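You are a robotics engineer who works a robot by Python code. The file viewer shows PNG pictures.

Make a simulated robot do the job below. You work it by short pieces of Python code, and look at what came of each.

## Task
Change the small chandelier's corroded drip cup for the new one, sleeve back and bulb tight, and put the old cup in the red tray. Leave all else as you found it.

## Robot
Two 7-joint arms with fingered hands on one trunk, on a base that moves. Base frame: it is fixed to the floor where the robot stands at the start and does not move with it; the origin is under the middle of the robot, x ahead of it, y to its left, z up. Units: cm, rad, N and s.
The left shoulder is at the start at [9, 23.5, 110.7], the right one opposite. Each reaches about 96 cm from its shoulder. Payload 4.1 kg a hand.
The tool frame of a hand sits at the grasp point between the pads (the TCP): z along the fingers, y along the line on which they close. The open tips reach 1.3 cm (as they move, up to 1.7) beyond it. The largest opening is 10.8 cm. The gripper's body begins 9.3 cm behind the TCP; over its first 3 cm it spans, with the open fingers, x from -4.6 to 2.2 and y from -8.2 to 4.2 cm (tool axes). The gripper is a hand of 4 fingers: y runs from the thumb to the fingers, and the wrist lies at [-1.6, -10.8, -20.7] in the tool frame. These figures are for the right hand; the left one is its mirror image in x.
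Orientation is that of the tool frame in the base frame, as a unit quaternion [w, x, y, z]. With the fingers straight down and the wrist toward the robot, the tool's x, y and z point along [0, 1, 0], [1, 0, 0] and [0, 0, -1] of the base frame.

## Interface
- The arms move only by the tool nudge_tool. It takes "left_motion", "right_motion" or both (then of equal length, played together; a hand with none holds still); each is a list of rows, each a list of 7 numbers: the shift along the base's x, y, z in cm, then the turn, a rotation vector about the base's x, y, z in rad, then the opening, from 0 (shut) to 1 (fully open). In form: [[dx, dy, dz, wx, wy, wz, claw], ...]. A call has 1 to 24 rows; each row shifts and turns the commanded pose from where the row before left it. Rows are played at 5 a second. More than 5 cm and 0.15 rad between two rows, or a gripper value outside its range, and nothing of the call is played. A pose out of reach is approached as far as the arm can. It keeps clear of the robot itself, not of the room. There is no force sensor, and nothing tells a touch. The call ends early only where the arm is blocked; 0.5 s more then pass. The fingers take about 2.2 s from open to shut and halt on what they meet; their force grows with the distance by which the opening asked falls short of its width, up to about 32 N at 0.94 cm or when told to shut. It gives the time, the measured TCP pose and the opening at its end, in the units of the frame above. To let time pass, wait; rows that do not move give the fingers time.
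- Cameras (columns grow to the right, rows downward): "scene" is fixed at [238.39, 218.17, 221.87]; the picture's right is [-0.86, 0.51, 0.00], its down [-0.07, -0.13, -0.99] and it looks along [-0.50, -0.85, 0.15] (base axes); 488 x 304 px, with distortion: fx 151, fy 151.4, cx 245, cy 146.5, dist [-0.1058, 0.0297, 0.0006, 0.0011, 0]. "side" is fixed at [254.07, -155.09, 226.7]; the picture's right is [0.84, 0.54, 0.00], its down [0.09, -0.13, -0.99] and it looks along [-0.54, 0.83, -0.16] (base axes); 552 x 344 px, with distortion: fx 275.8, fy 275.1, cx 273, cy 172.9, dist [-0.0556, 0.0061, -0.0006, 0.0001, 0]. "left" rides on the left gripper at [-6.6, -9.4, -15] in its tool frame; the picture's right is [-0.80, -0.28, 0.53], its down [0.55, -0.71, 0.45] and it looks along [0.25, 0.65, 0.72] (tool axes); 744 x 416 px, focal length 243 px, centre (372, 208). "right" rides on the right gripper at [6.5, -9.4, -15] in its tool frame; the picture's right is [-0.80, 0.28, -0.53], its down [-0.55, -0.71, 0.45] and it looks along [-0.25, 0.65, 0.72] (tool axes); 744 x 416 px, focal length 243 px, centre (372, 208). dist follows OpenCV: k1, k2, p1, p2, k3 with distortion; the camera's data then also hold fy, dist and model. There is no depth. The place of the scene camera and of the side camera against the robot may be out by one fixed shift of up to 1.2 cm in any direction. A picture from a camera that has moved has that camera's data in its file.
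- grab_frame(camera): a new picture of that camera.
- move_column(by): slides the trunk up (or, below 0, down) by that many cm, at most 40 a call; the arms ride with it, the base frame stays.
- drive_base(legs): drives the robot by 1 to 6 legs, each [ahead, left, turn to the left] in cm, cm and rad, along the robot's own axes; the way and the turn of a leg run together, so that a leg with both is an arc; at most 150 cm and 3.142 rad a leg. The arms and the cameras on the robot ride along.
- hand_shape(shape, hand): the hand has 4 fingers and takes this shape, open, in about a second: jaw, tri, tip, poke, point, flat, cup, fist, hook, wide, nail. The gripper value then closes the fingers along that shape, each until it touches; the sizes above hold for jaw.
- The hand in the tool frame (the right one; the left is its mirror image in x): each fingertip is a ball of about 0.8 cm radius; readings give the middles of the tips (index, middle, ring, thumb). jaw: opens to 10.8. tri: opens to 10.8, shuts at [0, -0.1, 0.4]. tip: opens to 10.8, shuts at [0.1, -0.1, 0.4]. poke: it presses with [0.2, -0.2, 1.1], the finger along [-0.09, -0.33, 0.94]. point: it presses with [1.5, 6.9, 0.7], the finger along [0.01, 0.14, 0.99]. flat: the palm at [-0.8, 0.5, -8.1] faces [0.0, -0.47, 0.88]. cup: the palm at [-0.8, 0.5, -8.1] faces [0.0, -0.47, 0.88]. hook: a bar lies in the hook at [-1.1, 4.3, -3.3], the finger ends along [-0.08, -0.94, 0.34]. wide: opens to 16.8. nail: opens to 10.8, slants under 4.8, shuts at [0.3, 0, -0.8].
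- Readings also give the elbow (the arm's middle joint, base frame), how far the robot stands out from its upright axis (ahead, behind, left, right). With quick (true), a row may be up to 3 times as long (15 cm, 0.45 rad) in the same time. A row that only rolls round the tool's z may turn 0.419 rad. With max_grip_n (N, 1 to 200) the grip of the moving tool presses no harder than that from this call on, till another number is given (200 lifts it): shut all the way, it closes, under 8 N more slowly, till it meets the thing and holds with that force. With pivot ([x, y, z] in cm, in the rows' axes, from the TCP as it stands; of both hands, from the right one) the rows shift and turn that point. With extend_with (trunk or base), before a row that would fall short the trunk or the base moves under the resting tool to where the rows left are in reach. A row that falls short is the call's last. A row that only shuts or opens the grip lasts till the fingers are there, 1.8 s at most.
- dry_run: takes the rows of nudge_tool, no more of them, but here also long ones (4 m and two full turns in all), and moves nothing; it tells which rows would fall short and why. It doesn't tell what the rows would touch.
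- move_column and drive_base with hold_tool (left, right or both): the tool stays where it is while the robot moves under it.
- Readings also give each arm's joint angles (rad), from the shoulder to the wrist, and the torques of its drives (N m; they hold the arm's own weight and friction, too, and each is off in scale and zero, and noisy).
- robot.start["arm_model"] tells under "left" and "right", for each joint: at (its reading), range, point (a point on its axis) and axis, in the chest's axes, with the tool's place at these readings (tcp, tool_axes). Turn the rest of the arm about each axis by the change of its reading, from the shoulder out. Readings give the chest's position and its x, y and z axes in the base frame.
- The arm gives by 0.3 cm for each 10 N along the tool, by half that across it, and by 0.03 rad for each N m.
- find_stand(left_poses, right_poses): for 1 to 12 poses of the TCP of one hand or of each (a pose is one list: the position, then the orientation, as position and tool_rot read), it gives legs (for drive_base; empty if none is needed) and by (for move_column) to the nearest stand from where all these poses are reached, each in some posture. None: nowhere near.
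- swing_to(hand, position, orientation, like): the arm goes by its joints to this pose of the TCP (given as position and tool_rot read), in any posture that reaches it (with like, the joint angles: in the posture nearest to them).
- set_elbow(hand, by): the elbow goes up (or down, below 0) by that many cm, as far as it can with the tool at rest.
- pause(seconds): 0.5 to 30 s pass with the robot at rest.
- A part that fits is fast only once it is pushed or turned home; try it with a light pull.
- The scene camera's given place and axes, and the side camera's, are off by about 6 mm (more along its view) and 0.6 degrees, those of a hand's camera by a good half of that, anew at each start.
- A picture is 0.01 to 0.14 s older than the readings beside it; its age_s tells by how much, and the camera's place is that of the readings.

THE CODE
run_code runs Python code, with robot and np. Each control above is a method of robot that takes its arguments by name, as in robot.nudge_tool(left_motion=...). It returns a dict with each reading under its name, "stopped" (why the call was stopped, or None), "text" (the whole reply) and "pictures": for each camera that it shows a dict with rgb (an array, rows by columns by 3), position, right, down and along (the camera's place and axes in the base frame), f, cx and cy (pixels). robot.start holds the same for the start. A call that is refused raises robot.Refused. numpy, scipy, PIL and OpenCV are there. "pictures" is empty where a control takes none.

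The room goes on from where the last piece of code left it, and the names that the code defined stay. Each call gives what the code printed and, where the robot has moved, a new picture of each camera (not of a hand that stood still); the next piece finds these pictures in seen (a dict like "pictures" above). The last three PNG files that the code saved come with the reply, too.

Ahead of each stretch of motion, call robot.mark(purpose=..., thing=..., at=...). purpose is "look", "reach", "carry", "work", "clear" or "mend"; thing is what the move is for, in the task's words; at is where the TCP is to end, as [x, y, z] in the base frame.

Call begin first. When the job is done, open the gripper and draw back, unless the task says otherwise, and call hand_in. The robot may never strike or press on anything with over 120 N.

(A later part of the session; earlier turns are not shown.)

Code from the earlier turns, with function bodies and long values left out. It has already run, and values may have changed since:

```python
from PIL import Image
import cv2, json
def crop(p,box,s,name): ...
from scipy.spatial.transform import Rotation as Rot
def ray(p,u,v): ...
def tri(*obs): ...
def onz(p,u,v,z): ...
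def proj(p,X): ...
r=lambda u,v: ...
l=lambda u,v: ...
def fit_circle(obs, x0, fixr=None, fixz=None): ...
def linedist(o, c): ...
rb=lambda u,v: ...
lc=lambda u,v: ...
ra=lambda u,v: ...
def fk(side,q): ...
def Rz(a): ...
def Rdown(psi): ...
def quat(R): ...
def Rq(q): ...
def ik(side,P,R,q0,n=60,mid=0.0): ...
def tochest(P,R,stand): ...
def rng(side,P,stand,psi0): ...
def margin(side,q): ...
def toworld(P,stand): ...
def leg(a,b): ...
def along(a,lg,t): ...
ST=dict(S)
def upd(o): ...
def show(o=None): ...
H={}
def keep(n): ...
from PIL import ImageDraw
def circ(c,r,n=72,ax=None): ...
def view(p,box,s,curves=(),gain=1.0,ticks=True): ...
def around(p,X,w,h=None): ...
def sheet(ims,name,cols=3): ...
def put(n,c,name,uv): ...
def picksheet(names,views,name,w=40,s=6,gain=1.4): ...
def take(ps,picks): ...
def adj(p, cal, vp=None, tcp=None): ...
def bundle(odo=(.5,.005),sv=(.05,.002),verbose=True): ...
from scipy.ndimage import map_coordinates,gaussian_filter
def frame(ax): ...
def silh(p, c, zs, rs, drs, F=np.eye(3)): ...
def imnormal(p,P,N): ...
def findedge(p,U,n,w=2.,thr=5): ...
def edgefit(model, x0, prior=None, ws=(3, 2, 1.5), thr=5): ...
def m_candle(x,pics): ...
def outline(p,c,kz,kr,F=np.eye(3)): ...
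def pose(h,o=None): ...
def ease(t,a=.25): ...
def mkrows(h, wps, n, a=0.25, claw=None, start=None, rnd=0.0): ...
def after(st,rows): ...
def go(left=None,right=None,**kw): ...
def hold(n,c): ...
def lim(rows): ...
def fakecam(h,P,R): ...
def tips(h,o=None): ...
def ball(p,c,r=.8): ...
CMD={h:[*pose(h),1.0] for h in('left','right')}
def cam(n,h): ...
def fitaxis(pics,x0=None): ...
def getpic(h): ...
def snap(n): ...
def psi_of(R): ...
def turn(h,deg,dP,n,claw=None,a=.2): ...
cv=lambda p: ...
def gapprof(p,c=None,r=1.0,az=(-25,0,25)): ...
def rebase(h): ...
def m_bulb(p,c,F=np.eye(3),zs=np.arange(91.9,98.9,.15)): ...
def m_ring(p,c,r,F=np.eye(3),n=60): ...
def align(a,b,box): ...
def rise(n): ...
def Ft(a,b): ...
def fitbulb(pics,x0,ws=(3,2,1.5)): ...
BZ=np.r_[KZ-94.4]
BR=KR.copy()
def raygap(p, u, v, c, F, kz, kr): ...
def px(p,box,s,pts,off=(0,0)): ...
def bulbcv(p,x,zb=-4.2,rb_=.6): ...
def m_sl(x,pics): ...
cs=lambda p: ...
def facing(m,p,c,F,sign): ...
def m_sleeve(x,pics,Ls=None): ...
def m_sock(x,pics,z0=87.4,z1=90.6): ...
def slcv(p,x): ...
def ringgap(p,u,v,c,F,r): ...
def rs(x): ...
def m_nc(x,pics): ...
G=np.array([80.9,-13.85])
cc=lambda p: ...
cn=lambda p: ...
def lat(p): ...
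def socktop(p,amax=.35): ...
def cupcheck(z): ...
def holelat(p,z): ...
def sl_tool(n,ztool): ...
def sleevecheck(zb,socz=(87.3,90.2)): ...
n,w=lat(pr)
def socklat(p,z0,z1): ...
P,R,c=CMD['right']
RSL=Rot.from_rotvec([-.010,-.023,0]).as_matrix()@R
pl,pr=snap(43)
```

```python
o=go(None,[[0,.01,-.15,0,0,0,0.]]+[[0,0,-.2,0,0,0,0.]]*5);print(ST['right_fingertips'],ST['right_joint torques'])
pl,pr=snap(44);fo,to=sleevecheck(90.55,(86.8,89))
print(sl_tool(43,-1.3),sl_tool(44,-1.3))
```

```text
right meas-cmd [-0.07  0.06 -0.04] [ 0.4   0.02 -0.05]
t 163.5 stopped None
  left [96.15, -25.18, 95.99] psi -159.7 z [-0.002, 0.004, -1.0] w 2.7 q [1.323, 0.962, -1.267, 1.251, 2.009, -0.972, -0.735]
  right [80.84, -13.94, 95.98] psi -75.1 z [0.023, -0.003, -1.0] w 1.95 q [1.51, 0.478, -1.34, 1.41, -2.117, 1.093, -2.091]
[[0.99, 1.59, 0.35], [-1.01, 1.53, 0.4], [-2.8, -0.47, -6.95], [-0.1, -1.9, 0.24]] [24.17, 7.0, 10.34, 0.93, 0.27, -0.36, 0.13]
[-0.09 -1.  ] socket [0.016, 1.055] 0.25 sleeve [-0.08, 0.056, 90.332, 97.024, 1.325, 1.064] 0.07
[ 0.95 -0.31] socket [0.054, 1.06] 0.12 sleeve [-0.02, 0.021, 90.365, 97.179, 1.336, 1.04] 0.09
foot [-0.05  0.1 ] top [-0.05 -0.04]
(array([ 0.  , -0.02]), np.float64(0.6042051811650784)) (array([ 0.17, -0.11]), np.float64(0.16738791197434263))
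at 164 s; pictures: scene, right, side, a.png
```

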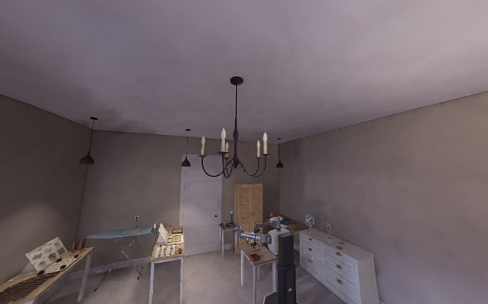

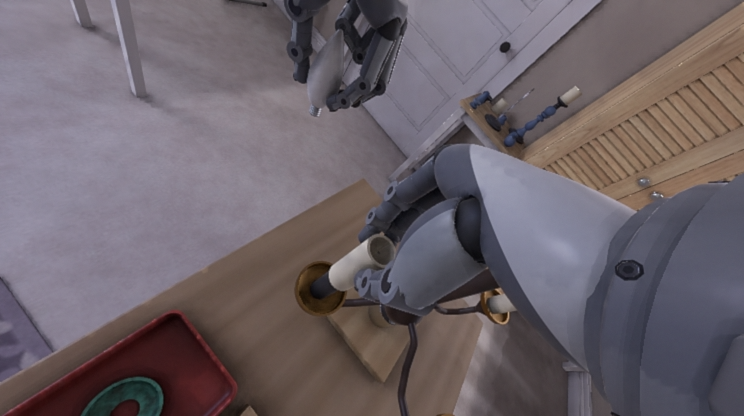

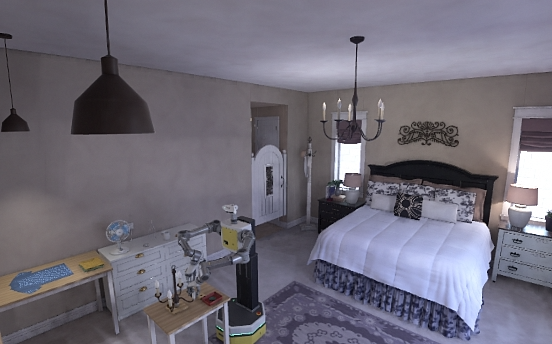

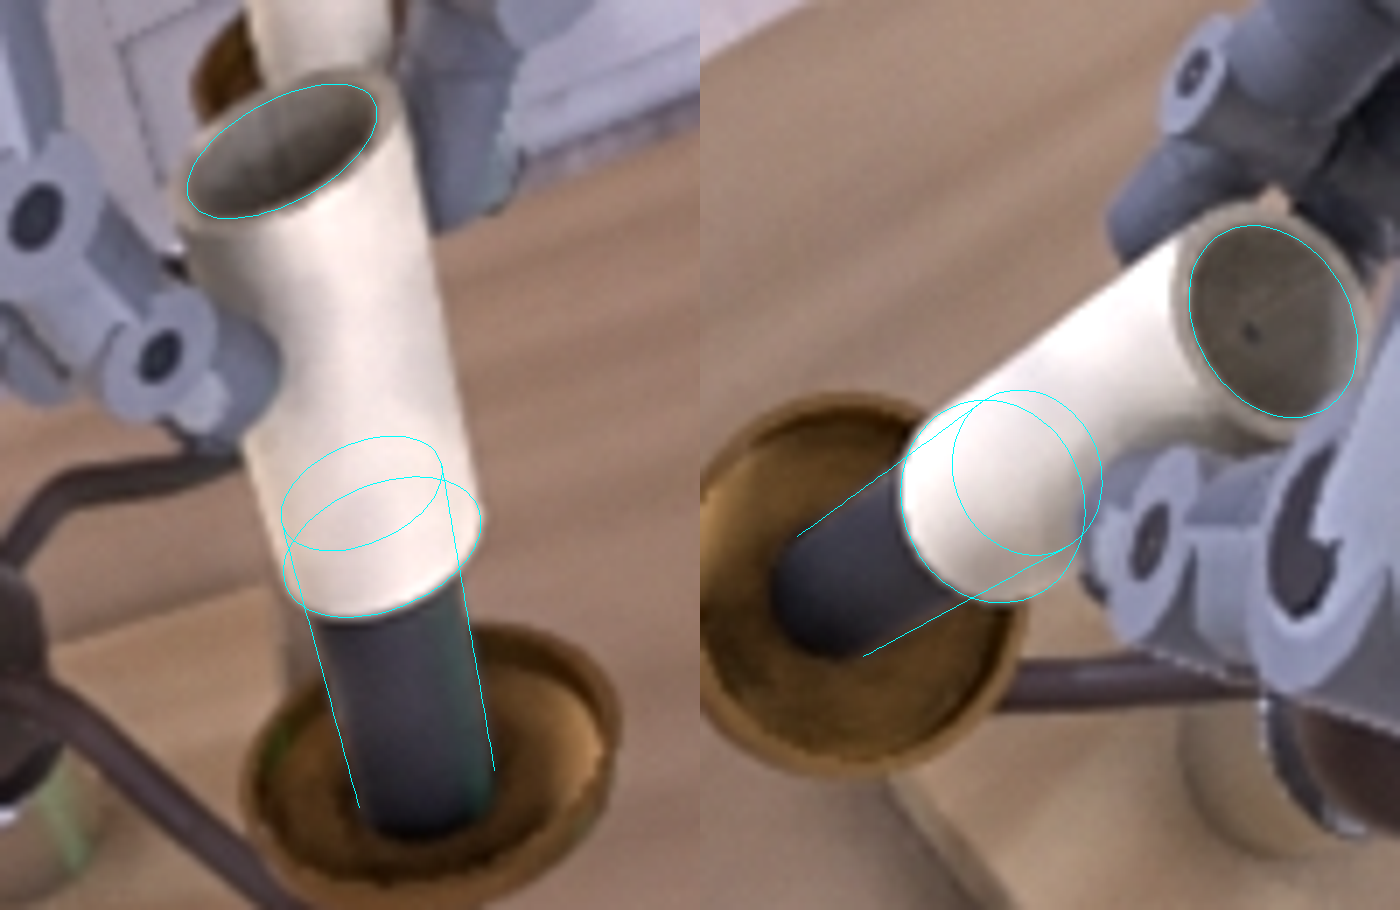

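```python
P=CMD['right'][0]
o=go(None,mkrows('right',[(P+[0.02,0,-5.75],RSL)],12,a=.35));print(ST['right_fingertips'],ST['right_joint torques'])
pl,pr=snap(45)
sheet([view(p,around(p,[*G,89],110,110),7,[circ([*G,91.36],1.04),circ([*G,84.6],1.33),circ([*G,85.55],2.9)],1.3) for p in(pl,pr)],'a.png',2)
```

```text
right meas-cmd [-0.04  0.07  0.03] [ 0.28  0.01 -0.05]
t 166.4 stopped None
  left [96.15, -25.17, 96.0] psi -159.7 z [-0.002, 0.004, -1.0] w 2.7 q [1.323, 0.962, -1.267, 1.251, 2.009, -0.972, -0.735]
  right [80.89, -13.93, 90.3] psi -75.1 z [0.023, -0.005, -1.0] w 1.93 q [1.442, 0.436, -1.388, 1.374, -2.196, 1.03, -2.058]
[[0.99, 1.59, 0.35], [-1.01, 1.53, 0.4], [-2.8, -0.47, -6.95], [-0.06, -1.88, 0.24]] [23.55, 6.18, 9.63, 1.05, 0.28, -0.42, 0.07]
at 166 s; pictures: scene, right, side, a.png
```

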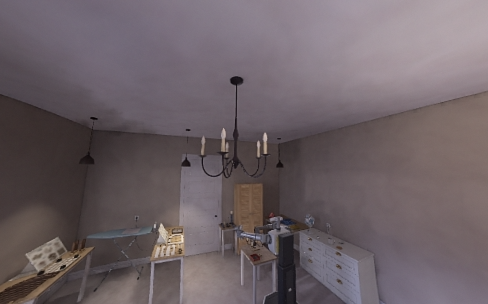

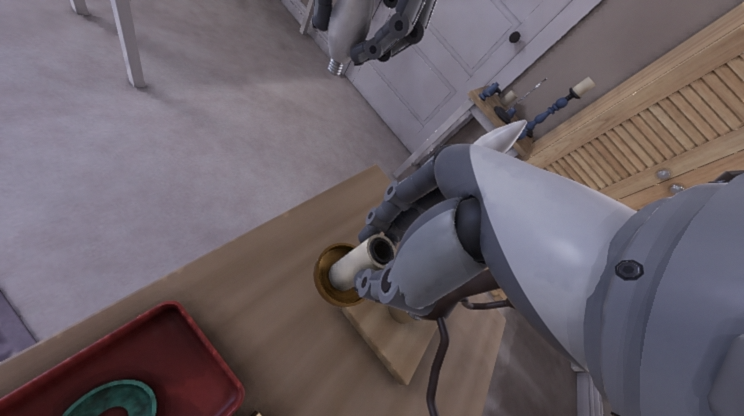

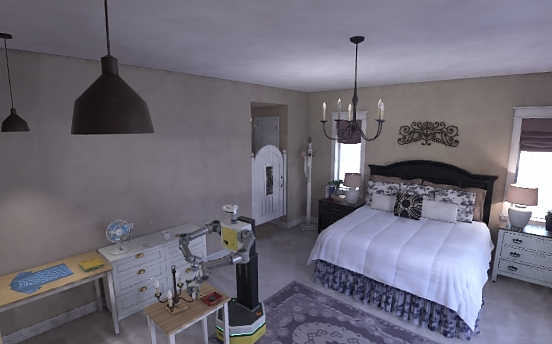

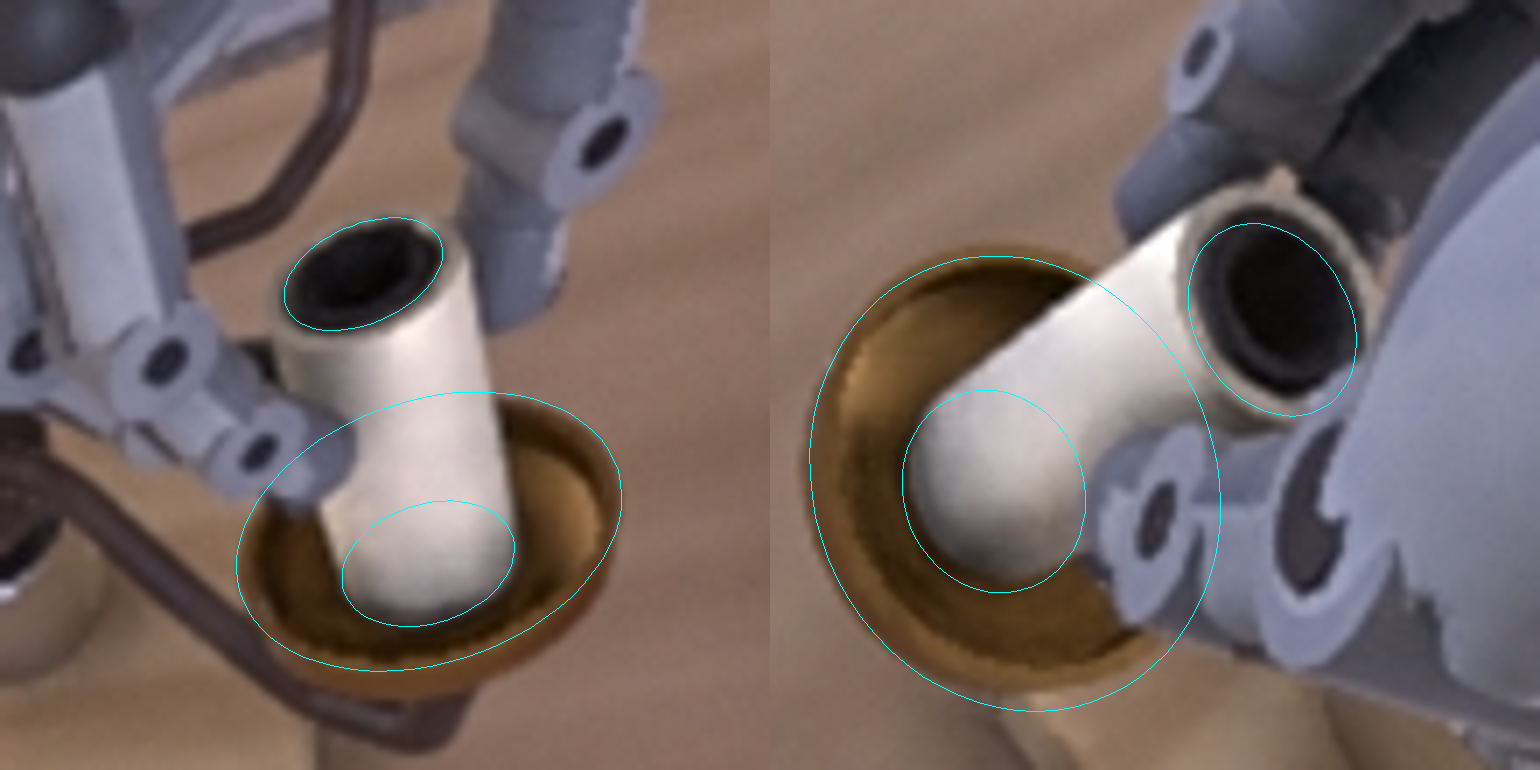

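```python
def fitb(n,x0):
    p=cam(n,'right');P,R=pose('left',H[n]['st'])
    def m(x):
        c=P+R@[x0[0],x[0],x[1]];F=frame(R@[x0[3],x[2],-1]);zz=np.arange(-4.0,-3.35,.07)
        return [m_bulb(p,c,F,np.arange(91.7,99,.1)),(p,*silh(p,c,zz,.6+0*zz,0*zz,F))]
    x,e,k=edgefit(m,[x0[1],x0[2],x0[4]],ws=(3,2,1.5,1.2),thr=3)
    c=P+R@[x0[0],x[0],x[1]];F=frame(R@[x0[3],x[2],-1])
    return x,e,k,view(p,around(p,c,60,110),6,outline(p,c,BZ,BR,F)+[circ(c+F[:,2]*z,.6,36,F) for z in(-4.2,)],1.5)
ims=[]
for n in(24,29,36,42,43,44):
    x,e,k,im=fitb(n,[.1,.15,-.3,0,-.07]);print(n,np.round(x,3).tolist(),round(e,2),k);ims.append(im)
sheet(ims,'a.png',3)
for P,ps in[([87,9,85],-100),([87,9,88],-100),([87,8,86],-105),([86,7,87],-100)]:
    q=fakecam('right',P,Rdown(ps));print(P,ps,q['position'],proj(q,[[*G,101],[*G,91.4],[*G,85],[77.8,-34.6,91.4],[68.9,-22.7,91.4]]).round().tolist())
```

```text
24 [0.344, -0.545, -0.098] 0.38 146
29 [0.192, -0.492, -0.084] 0.34 135
36 [0.164, -0.488, -0.09] 0.39 137
42 [0.145, -0.85, -0.094] 0.27 121
43 [0.104, -0.646, -0.104] 0.34 134
44 [0.114, -0.678, -0.044] 0.38 121
[87, 9, 85] -100 [95.36 17.17 99.92] [[554.0, 8.0], [470.0, 90.0], [433.0, 126.0], [471.0, 42.0], [516.0, 106.0]]
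[87, 9, 88] -100 [ 95.36  17.17 102.92] [[523.0, 38.0], [452.0, 108.0], [419.0, 140.0], [458.0, 57.0], [500.0, 119.0]]
[87, 8, 86] -105 [ 96.04  15.41 100.92] [[532.0, 6.0], [453.0, 89.0], [418.0, 126.0], [452.0, 34.0], [499.0, 100.0]]
[86, 7, 87] -100 [ 94.36  15.17 101.92] [[531.0, 29.0], [453.0, 106.0], [418.0, 140.0], [459.0, 53.0], [503.0, 119.0]]
at 166 s; pictures: a.png
```

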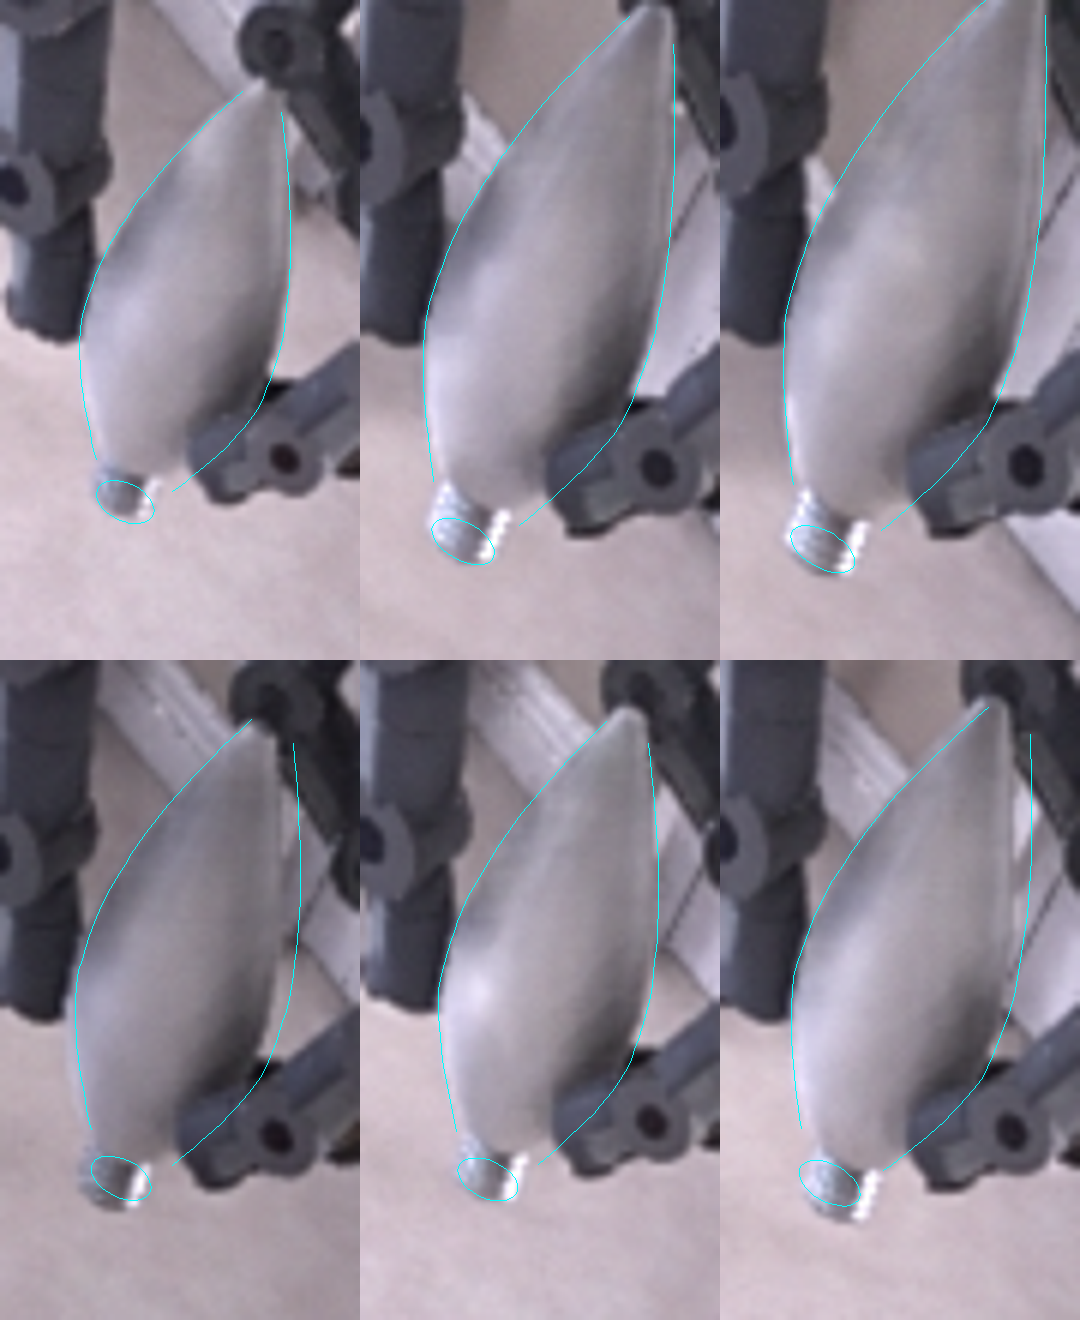

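```python
OBSP=np.array([87.,9.,88.])
robot.mark(purpose='clear',thing='sleeve',at=OBSP.tolist())
o=go(None,hold(1,.42))
P=CMD['right'][0]
rr=mkrows('right',[(P+[0,0,5.5],Rdown(-75)),([83,-4,95.5],Rdown(-84)),(OBSP,Rdown(-100))],18,a=.3,rnd=2.);print(lim(rr))
t=robot.dry_run(right_motion=rr)['text'];print(t)
if t.startswith('every'):
    o=go(None,rr)
    pl,pr=snap(46)
    sheet([view(p,around(p,[*G,89],90,90),8,[circ([*G,91.36],1.04),circ([*G,85.55],2.9)],1.3) for p in(pl,pr)],'a.png',2)
```

```text
right meas-cmd [-0.06  0.12  0.02] [ 0.4   0.02 -0.05]
t 168.3 stopped None
  left [96.15, -25.18, 96.0] psi -159.7 z [-0.002, 0.004, -1.0] w 2.7 q [1.323, 0.962, -1.267, 1.251, 2.009, -0.972, -0.735]
  right [80.87, -13.88, 90.29] psi -75.1 z [0.023, -0.003, -1.0] w 4.45 q [1.442, 0.438, -1.388, 1.377, -2.196, 1.03, -2.056]
(np.float64(2.48), np.float64(0.045))
every row is in reach
right fingertips at the last pose, as now bent (base frame): [[87.4, 6.0, 87.5], [85.4, 6.3, 87.5], [84.4, 10.2, 93.9], [87.2, 12.2, 87.6]]
right meas-cmd [-0.07  0.15 -0.16] [ 0.09 -0.24  0.02]
t 172.4 stopped None
  left [96.15, -25.19, 95.97] psi -159.7 z [-0.002, 0.004, -1.0] w 2.7 q [1.299, 0.951, -1.241, 1.244, 1.984, -0.977, -0.733]
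  right [86.93, 9.15, 87.84] psi -100.0 z [0.004, 0.002, -1.0] w 4.45 q [1.484, 0.133, -1.487, 1.803, -2.318, 1.721, -1.073]
at 172 s; pictures: scene, right, side, a.png
```

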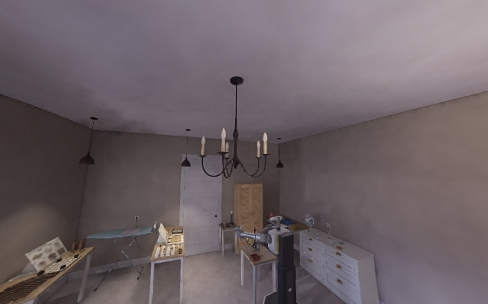

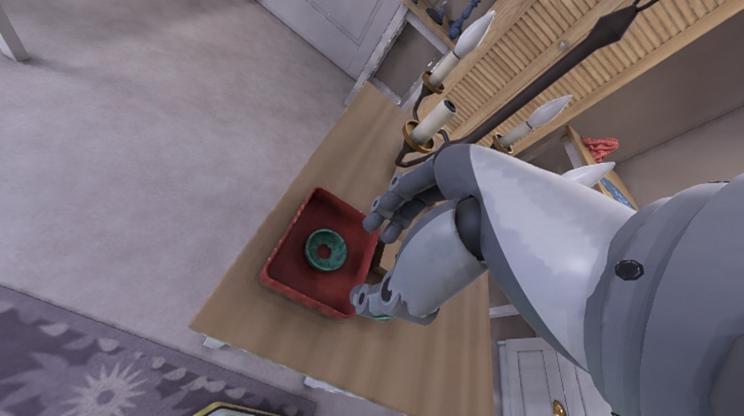

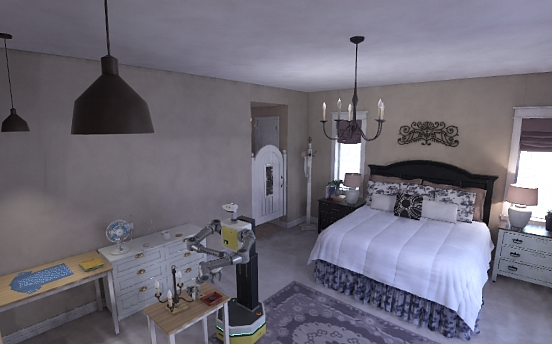

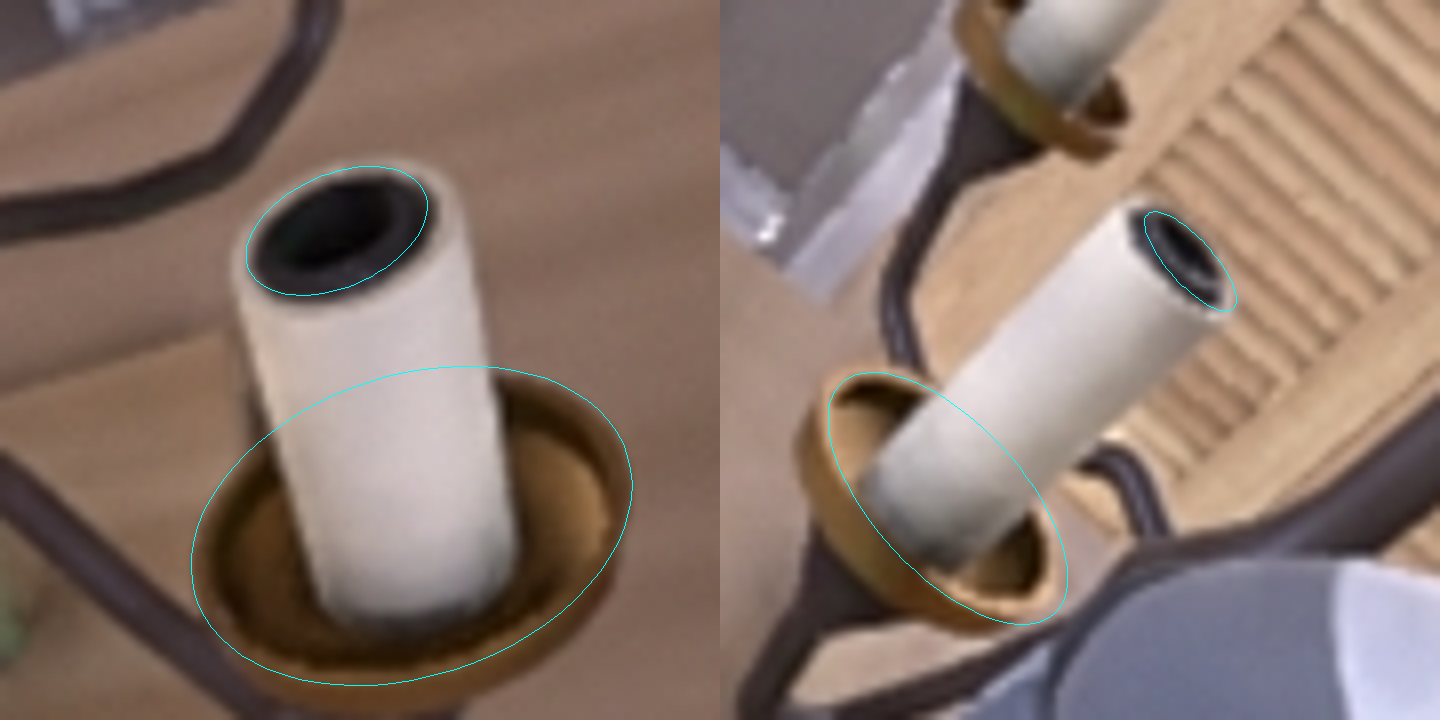

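```python
bt=np.array([.15,.15,-.5]);ba_=np.array([0,-.09,-1.]);ba_/=np.linalg.norm(ba_)
def Qalign(a):
    v=np.cross(a,[0,0,-1.]);return Rot.from_rotvec(v/np.linalg.norm(v)*np.arcsin(np.linalg.norm(v))).as_matrix()
Q=Qalign(ba_);print(Q@ba_)
RB=Rdown(-55)@Q;TB=np.array([*G,96.45])-RB@bt;print(TB)
robot.mark(purpose='carry',thing='bulb into the socket',at=[float(TB[0]),float(TB[1]),94.8])
rl=mkrows('left',[([88,-19,98.5],Rdown(-105)),(TB+[0,0,2.2],RB),(TB,RB)],22,a=.3,rnd=1.2);print(lim(rl))
t=robot.dry_run(left_motion=rl)['text'];print(t)
if t.startswith('every'):
    o=go(rl,None,max_grip_n=12);print(ST['left_fingertips'],ST['left_joint torques'])
    pl,pr=snap(47)
    sheet([view(pl,around(pl,[*G,93.5],90,90),8,(),1.4),view(pr,around(pr,[*G,95.5],120,120),7,(),1.4)],'a.png',2)
```

```text
[ 0. -0. -1.]
[ 80.67 -13.78  95.97]
(np.float64(1.36), np.float64(0.126))
every row is in reach
left fingertips at the last pose, as now bent (base frame): [[80.9, -15.9, 95.4], [82.6, -15.1, 95.4], [83.0, -12.5, 103.1], [79.5, -12.0, 95.9]]
left meas-cmd [ 0.   -0.16  0.03] [0.11 0.09 0.06]
t 178.1 stopped None
  left [80.67, -13.94, 96.0] psi -54.9 z [-0.053, 0.075, -0.996] w 2.71 q [1.45, 0.717, -1.503, 1.874, 1.042, -1.634, 2.18]
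  right [86.92, 9.17, 87.87] psi -100.0 z [0.002, 0.002, -1.0] w 4.45 q [1.497, 0.133, -1.494, 1.801, -2.306, 1.71, -1.066]
[[-0.93, 1.85, 0.49], [1.01, 2.04, 0.39], [2.71, -0.55, -7.11], [0.12, -2.16, 0.31]] [22.73, 6.31, 8.08, 0.33, -1.33, -0.42, 0.15]
at 178 s; pictures: scene, left, side, a.png
```

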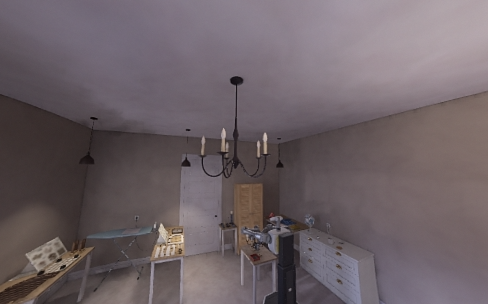

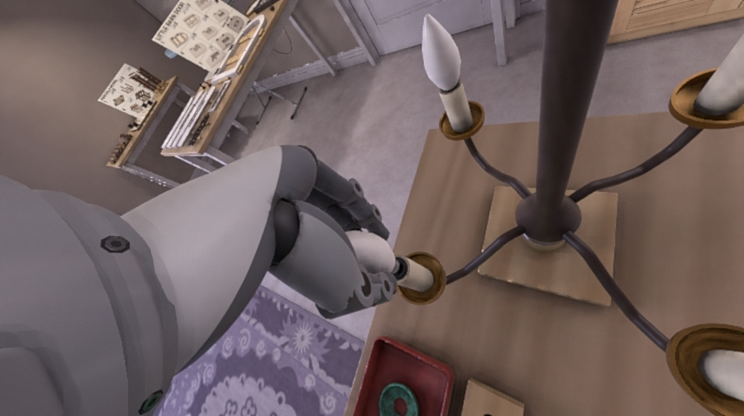

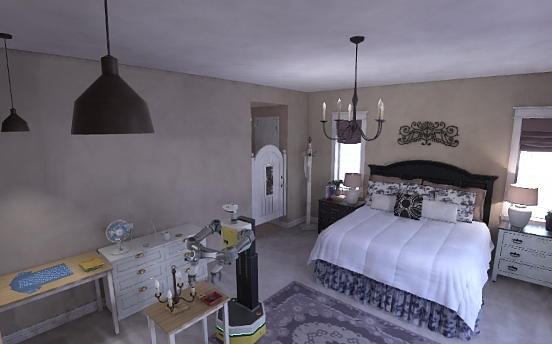

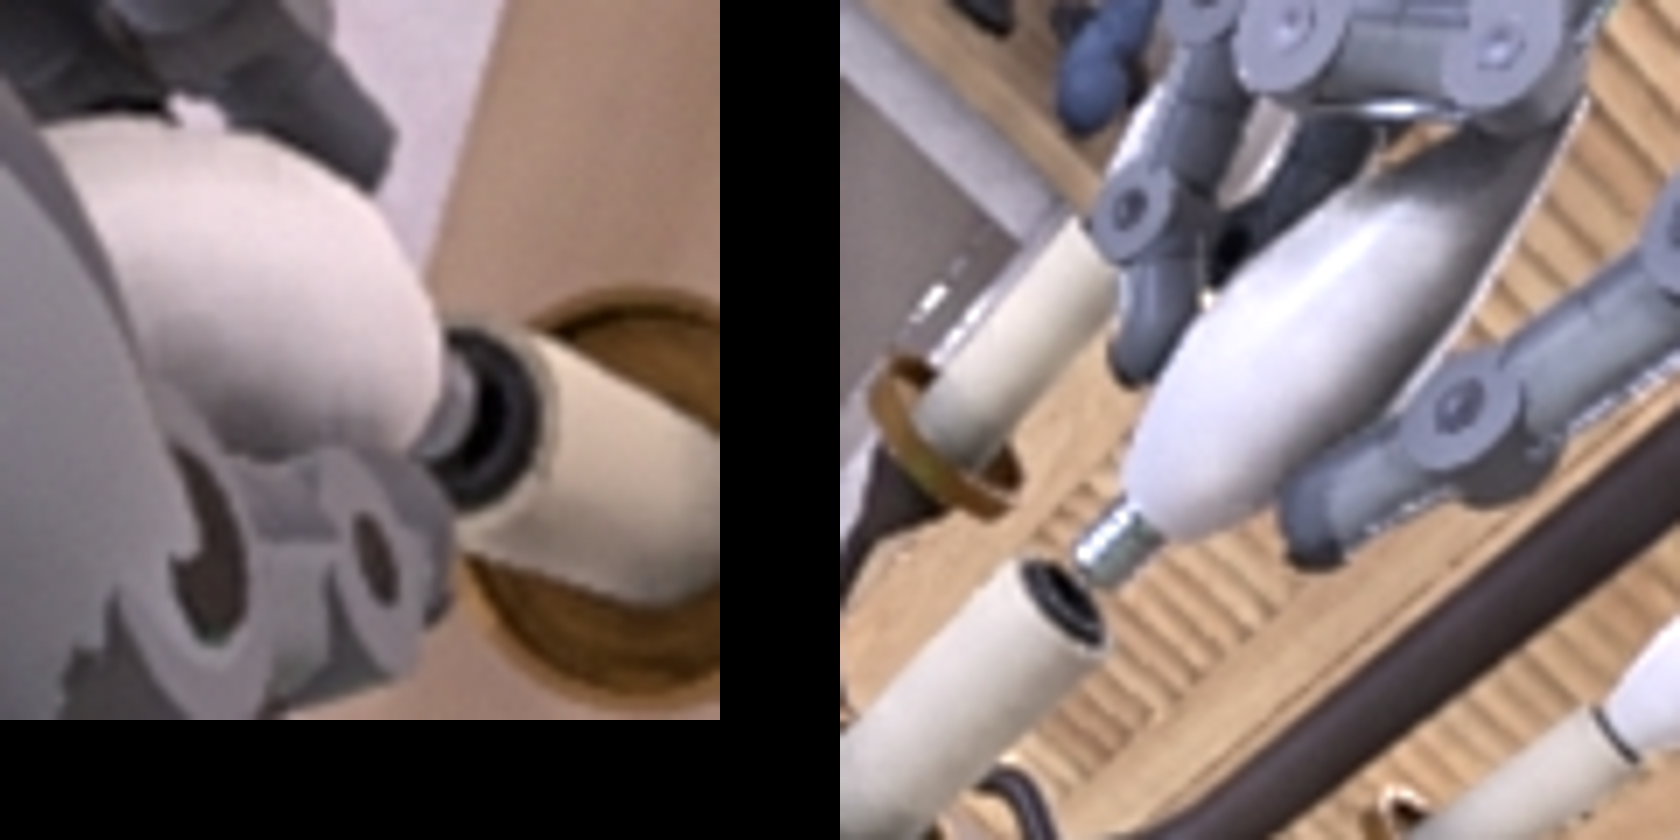

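```python
ZK=91.4
def lock(p):
    # shift the camera so that the socket's top and the sleeve fall where the model has them
    n,w=lat(p)
    x,e,k=edgefit(lambda x:m_sl([*(G+x[0]*n),x[1],x[2],x[3]],[p]),[0,ZK,1.04,1.33],lambda x:(x[2:]-[1.04,1.33])/.05,ws=(2.5,1.5,1.2),thr=4)
    q=dict(p);q['position']=np.array(p['position'])-[*(x[0]*n),x[1]-ZK];return q,x,e
def upright(p,c,wcm,hcm,s,curves=(),gain=1.3):
    # resample on the plane through c that faces the camera, verticals upright
    C=np.array(p['position']);d=np.array(c)-C;d/=np.linalg.norm(d);r_=np.cross(d,[0,0,1]);r_/=np.linalg.norm(r_);u=np.cross(r_,d)
    W,Hh=int(wcm*s),int(hcm*s);a,b=np.meshgrid((np.arange(W)+.5-W/2)/s,(Hh/2-np.arange(Hh)-.5)/s)
    U=proj(p,np.array(c)+a.reshape(-1,1)*r_+b.reshape(-1,1)*u).reshape(Hh,W,2)-.5
    im=cv2.remap(p['rgb'],U[...,0].astype(np.float32),U[...,1].astype(np.float32),cv2.INTER_CUBIC)
    im=Image.fromarray(np.clip(im*float(gain),0,255).astype(np.uint8));dr=ImageDraw.Draw(im);D=(np.array(c)-C)@d
    for cv_ in curves:
        X=np.array(cv_,float)-C;X=X*(D/(X@d))[:,None];dr.line([(W/2+s*(x@r_),Hh/2-s*(x@u)) for x in X],fill=(0,255,255))
    return im
def bulbfit(ql,qr,x0):
    def m(x):
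        c=np.array(x[:3]);F=Ft(x[3],x[4]);ce=c+F[:,2]*x[5];zz=np.arange(-4.0,-3.35,.07);out=[]
        p_,P,N,ok=m_bulb(ql,c,F,np.arange(91.7,97,.1));n,w=lat(ql);side=(P[:,:2]-c[:2])@n
        out.append((p_,P,N,ok&((side>0)&(P[:,2]<c[2]+1.5)|(P[:,2]<c[2]-2.4))))
        out.append(m_bulb(qr,c,F,np.arange(91.6,98,.1)));out.append((qr,*silh(qr,c,zz,x[6]+0*zz,0*zz,F)))
        for q in(ql,qr):
            p_,P,N,ok=facing(m_ring(q,ce,x[6],F,90),q,ce,F,1);out.append((p_,P,N,ok))
        return out
    return edgefit(m,x0,lambda x:(x[5:]-[-4.25,.58])/[.1,.04],ws=(3,2,1.5,1.2),thr=4)
def bulbcheck(z):
    (ql,xl,el),(qr,xr,er)=lock(pl),lock(pr);print(xl,el,xr,er)
    res=sorted([bulbfit(ql,qr,[G[0]+a,G[1]+b,z+c,0,0,-4.25,.58]) for a,b,c in[(0,0,0),(.1,-.1,.15),(-.1,-.1,0),(0,.1,-.15),(.1,-.2,0)]],key=lambda a:a[1])
    for x,e,k in res[:3]:
        end=x[:3]+Ft(x[3],x[4])[:,2]*x[5];print('belly',x[:3]-[*G,0],'tilt',np.degrees(x[3:5]),'end',end-[*G,ZK],x[5:],round(e,2),k)
    x=res[0][0];F=Ft(x[3],x[4])
    cv=lambda q:outline(q,x[:3],BZ,BR,F)+[circ(x[:3]+F[:,2]*x[5],x[6],36,F),circ([*G,ZK],1.04),circ([*G,ZK],.65),[[*G,88],[*G,102]]]
    sheet([upright(q,[*G,94.],6,10,70,c) for q in(ql,qr) for c in((),cv(q))],'a.png',4);return x
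xb=bulbcheck(96.45)
```

```text
[ 0.18 91.06  1.06  1.36] 0.09495059556353809 [ 0.21 91.25  1.06  1.31] 0.16751659297941715
belly [-0.1  -0.58 96.52] tilt [-0.29 -7.12] end [-0.07 -0.04  0.79] [-4.37  0.53] 0.29 241
belly [-0.07 -0.53 96.54] tilt [ 0.07 -6.42] end [-0.08 -0.04  0.8 ] [-4.37  0.53] 0.3 242
belly [ 0.12 -0.11 96.62] tilt [ 2.73 -0.63] end [-0.09 -0.06  0.85] [-4.38  0.56] 0.33 242
at 178 s; pictures: a.png
```

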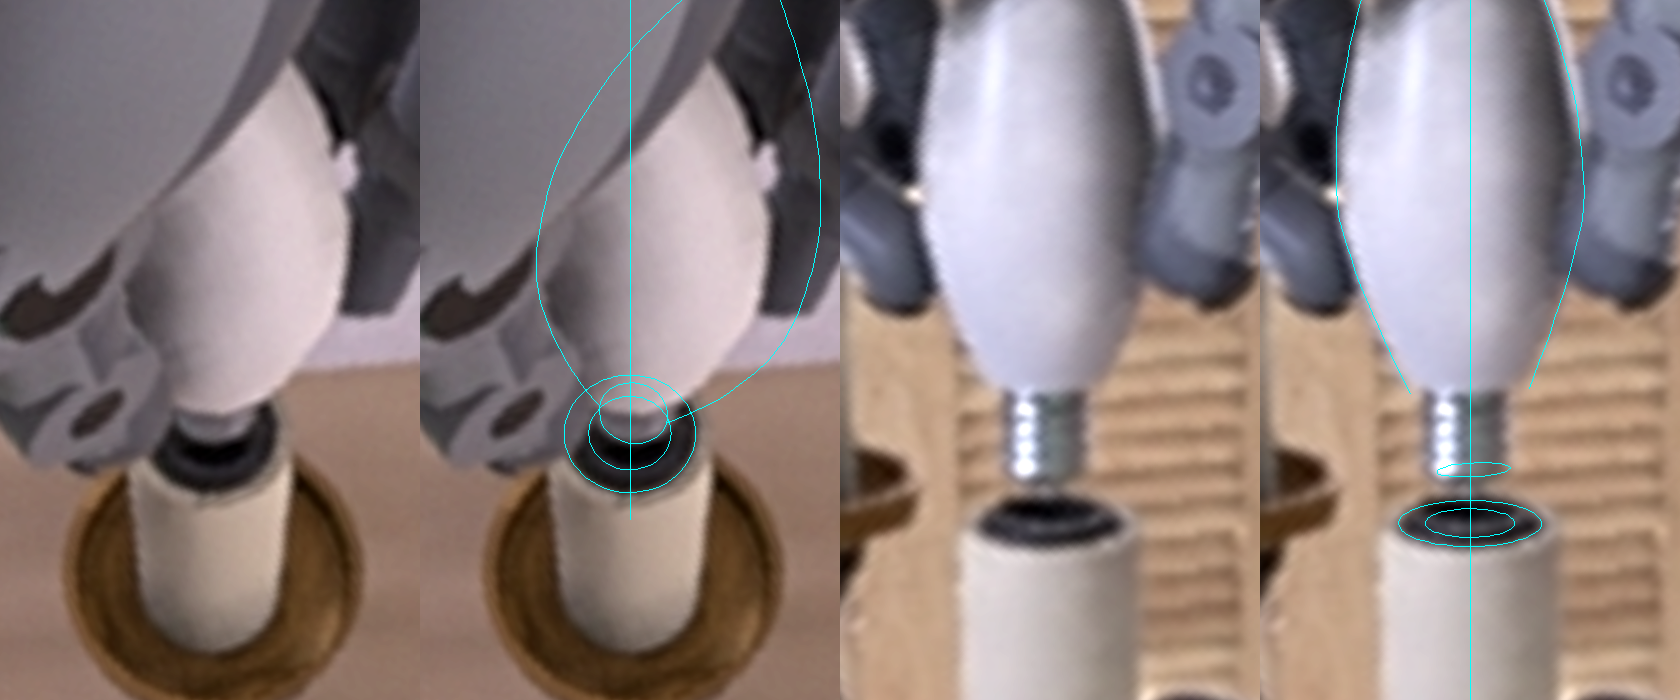

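```python
def look(n,zc=93.5,name='a.png'):
    global pl,pr
    pl,pr=snap(n);(ql,xl,el),(qr,xr,er)=lock(pl),lock(pr);print(xl,xr)
    cv=[circ([*G,ZK],1.04),[[*G,88],[*G,102]]]
    sheet([upright(q,[*G,zc],5,9,85,c,g) for q,g in((ql,1.7),(qr,1.3)) for c in((),cv)],name,4);return ql,qr
P=CMD['left'][0]
o=go(mkrows('left',[(P+[-.02,.12,-.5],RB)],4,a=.4));print(ST['left_fingertips'],ST['left_joint torques'])
ql,qr=look(48)
```

```text
left meas-cmd [ 0.03 -0.26 -0.03] [0.11 0.09 0.06]
t 179.4 stopped None
  left [80.68, -13.92, 95.44] psi -54.9 z [-0.053, 0.075, -0.996] w 2.71 q [1.442, 0.714, -1.506, 1.873, 1.033, -1.632, 2.183]
  right [86.92, 9.17, 87.87] psi -100.0 z [0.002, 0.002, -1.0] w 4.45 q [1.497, 0.133, -1.494, 1.801, -2.306, 1.71, -1.066]
[[-0.93, 1.85, 0.49], [1.01, 2.04, 0.39], [2.71, -0.55, -7.11], [0.12, -2.16, 0.31]] [22.57, 7.59, 8.28, 0.89, -1.38, -0.48, 0.13]
[-0.07 91.2   1.09  1.36] [ 0.21 91.21  1.03  1.31]
at 179 s; pictures: scene, left, side, a.png
```

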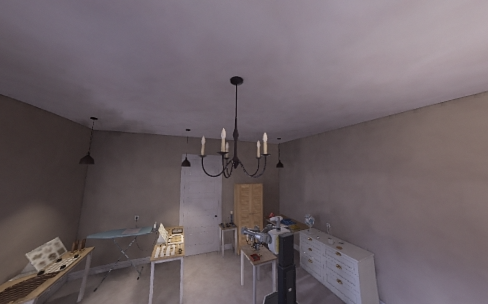

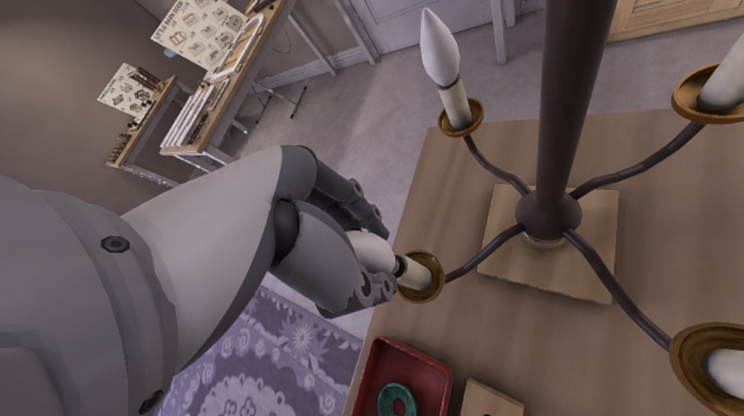

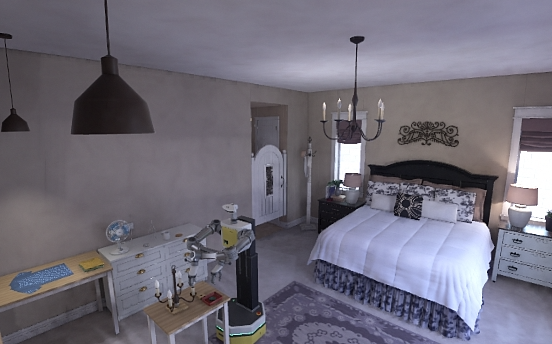

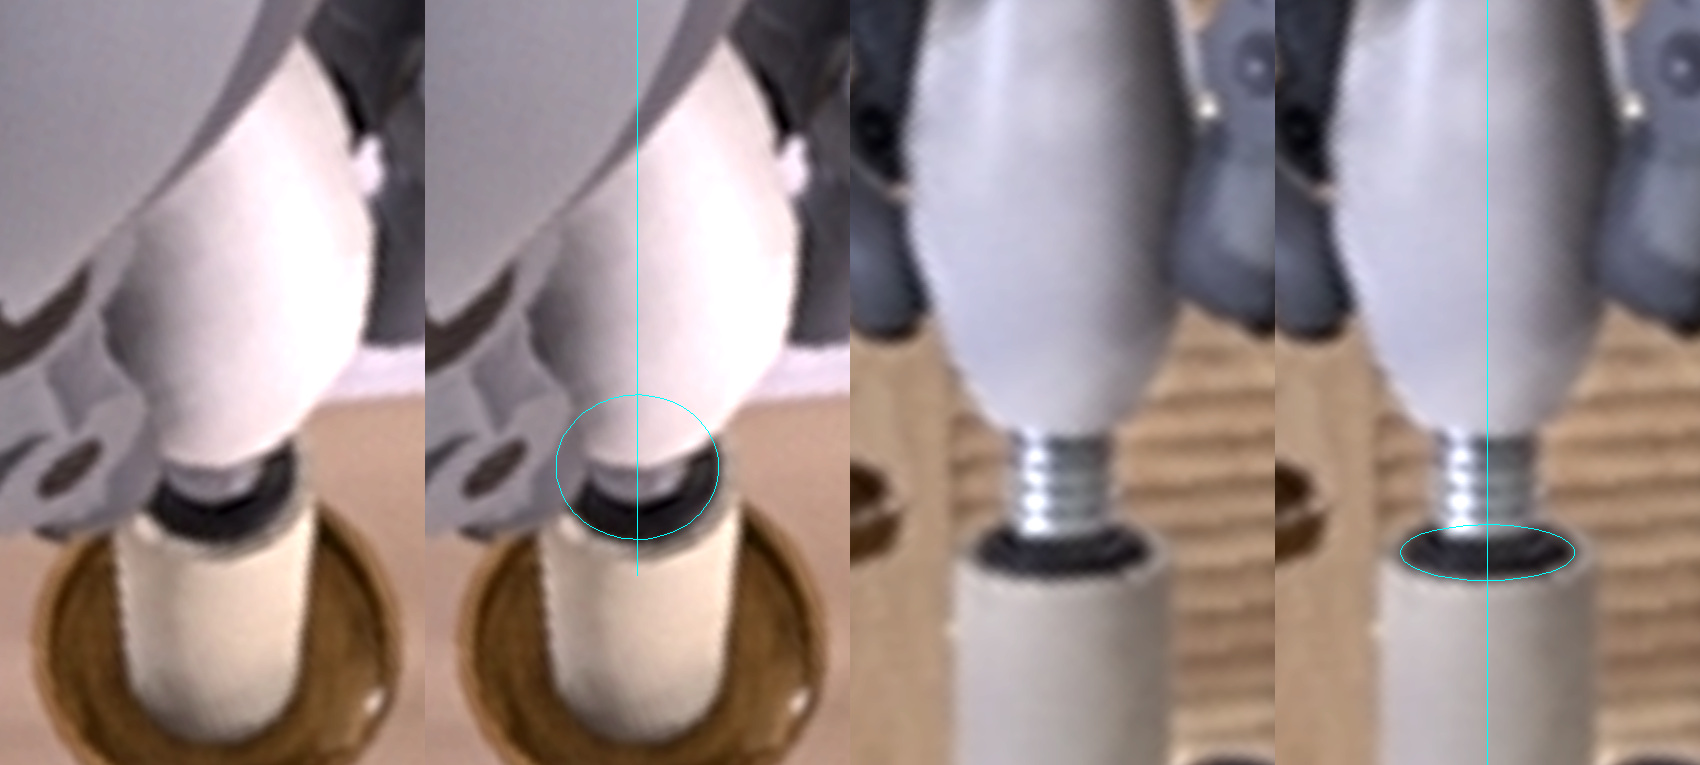

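```python
o=go([[0,0,-.17,0,0,0,0.]]*5);print(ST['left_fingertips'],ST['left_joint torques'])
ql,qr=look(49)
```

```text
left meas-cmd [ 0.2  -0.31  0.2 ] [0.11 0.09 0.06]
t 180.9 stopped None
  left [80.85, -13.97, 94.82] psi -54.9 z [-0.053, 0.075, -0.996] w 2.52 q [1.431, 0.709, -1.513, 1.868, 1.019, -1.625, 2.185]
  right [86.92, 9.18, 87.86] psi -100.0 z [0.002, 0.002, -1.0] w 4.45 q [1.497, 0.133, -1.494, 1.801, -2.306, 1.71, -1.066]
[[-0.92, 1.83, 0.37], [1.01, 1.98, 0.38], [2.71, -0.55, -7.11], [0.07, -1.9, 0.2]] [21.6, 5.56, 7.65, 1.42, -0.99, -0.18, 0.11]
[ 0.16 91.12  1.12  1.36] [ 0.21 91.24  1.05  1.3 ]
at 181 s; pictures: scene, left, side, a.png
```

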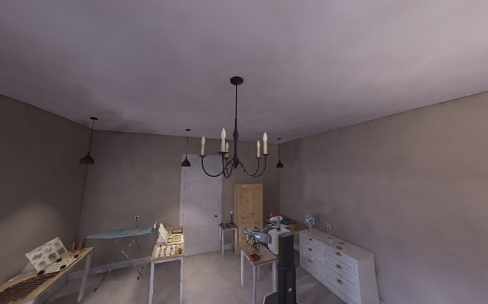

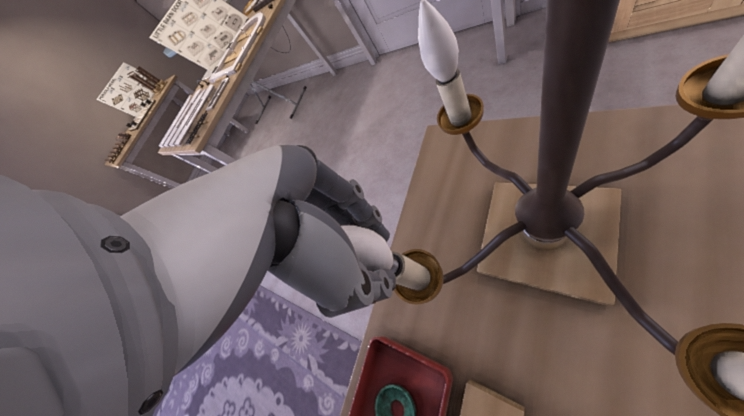

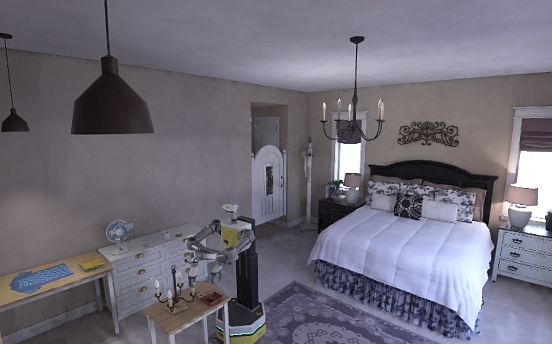

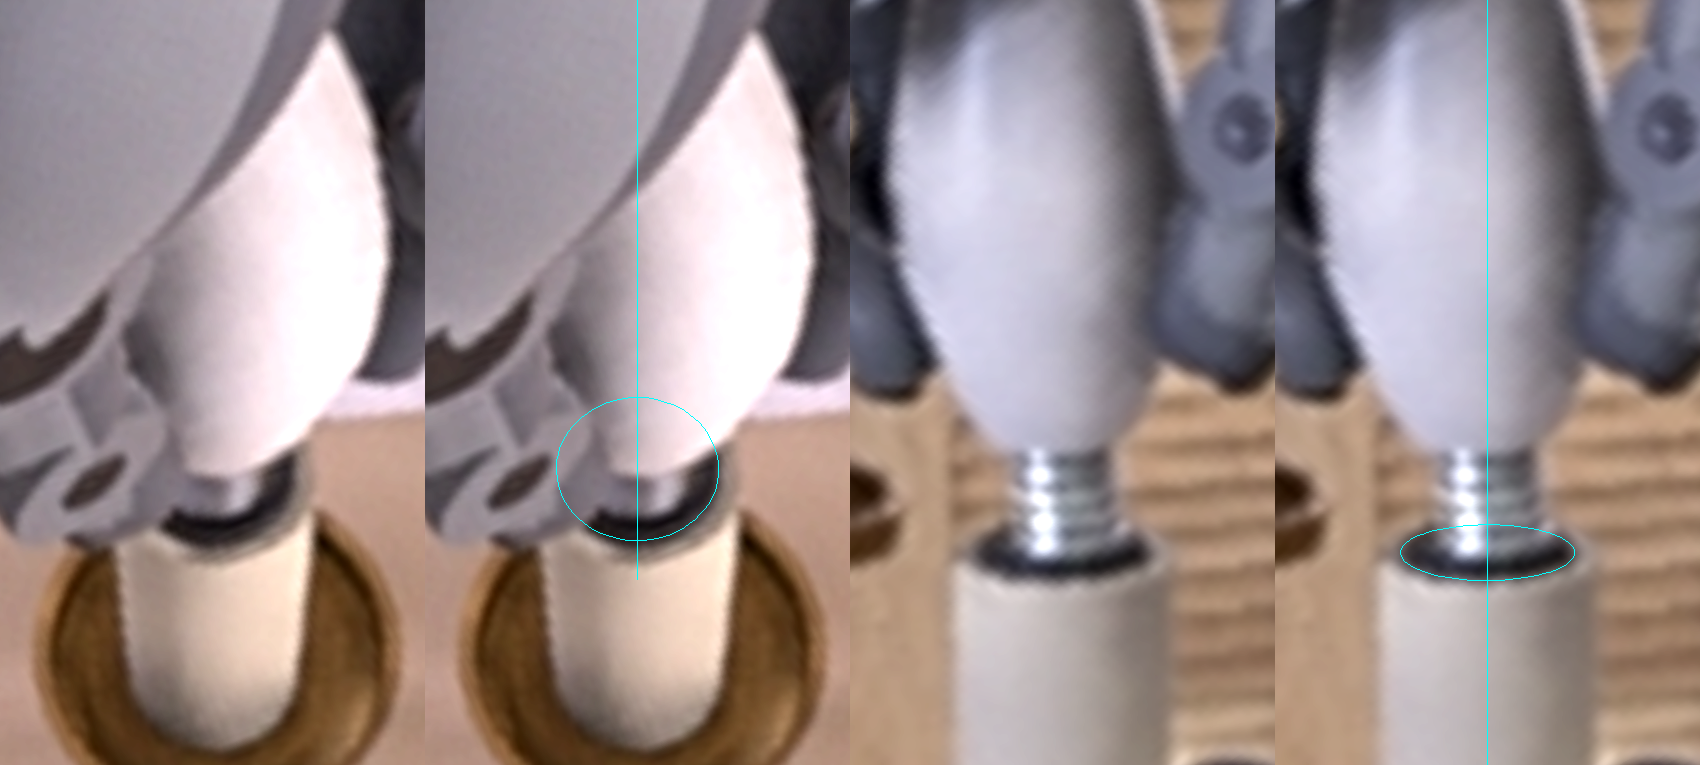

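```python
cvk=[circ([*G,ZK],1.04),circ([*G,ZK],.65)]
sheet([upright(cam(n,'right'),[*G,92.6],4,6,90,(),1.5) for n in(3,9,13,16,18,20,21,48)]+[upright(cam(n,'left'),[*G,92.],4,6,90,(),1.9) for n in(18,19,20,49)],'a.png',4)
sheet([upright(cam(n,h),[*G,91.4],3.2,3.2,150,(),g) for n,h,g in((22,'right',3.5),(38,'right',3.5),(45,'right',3.5),(46,'left',3.),(47,'left',3),(49,'right',1.5))],'b.png',3)
```

```text
at 181 s; pictures: a.png, b.png
```

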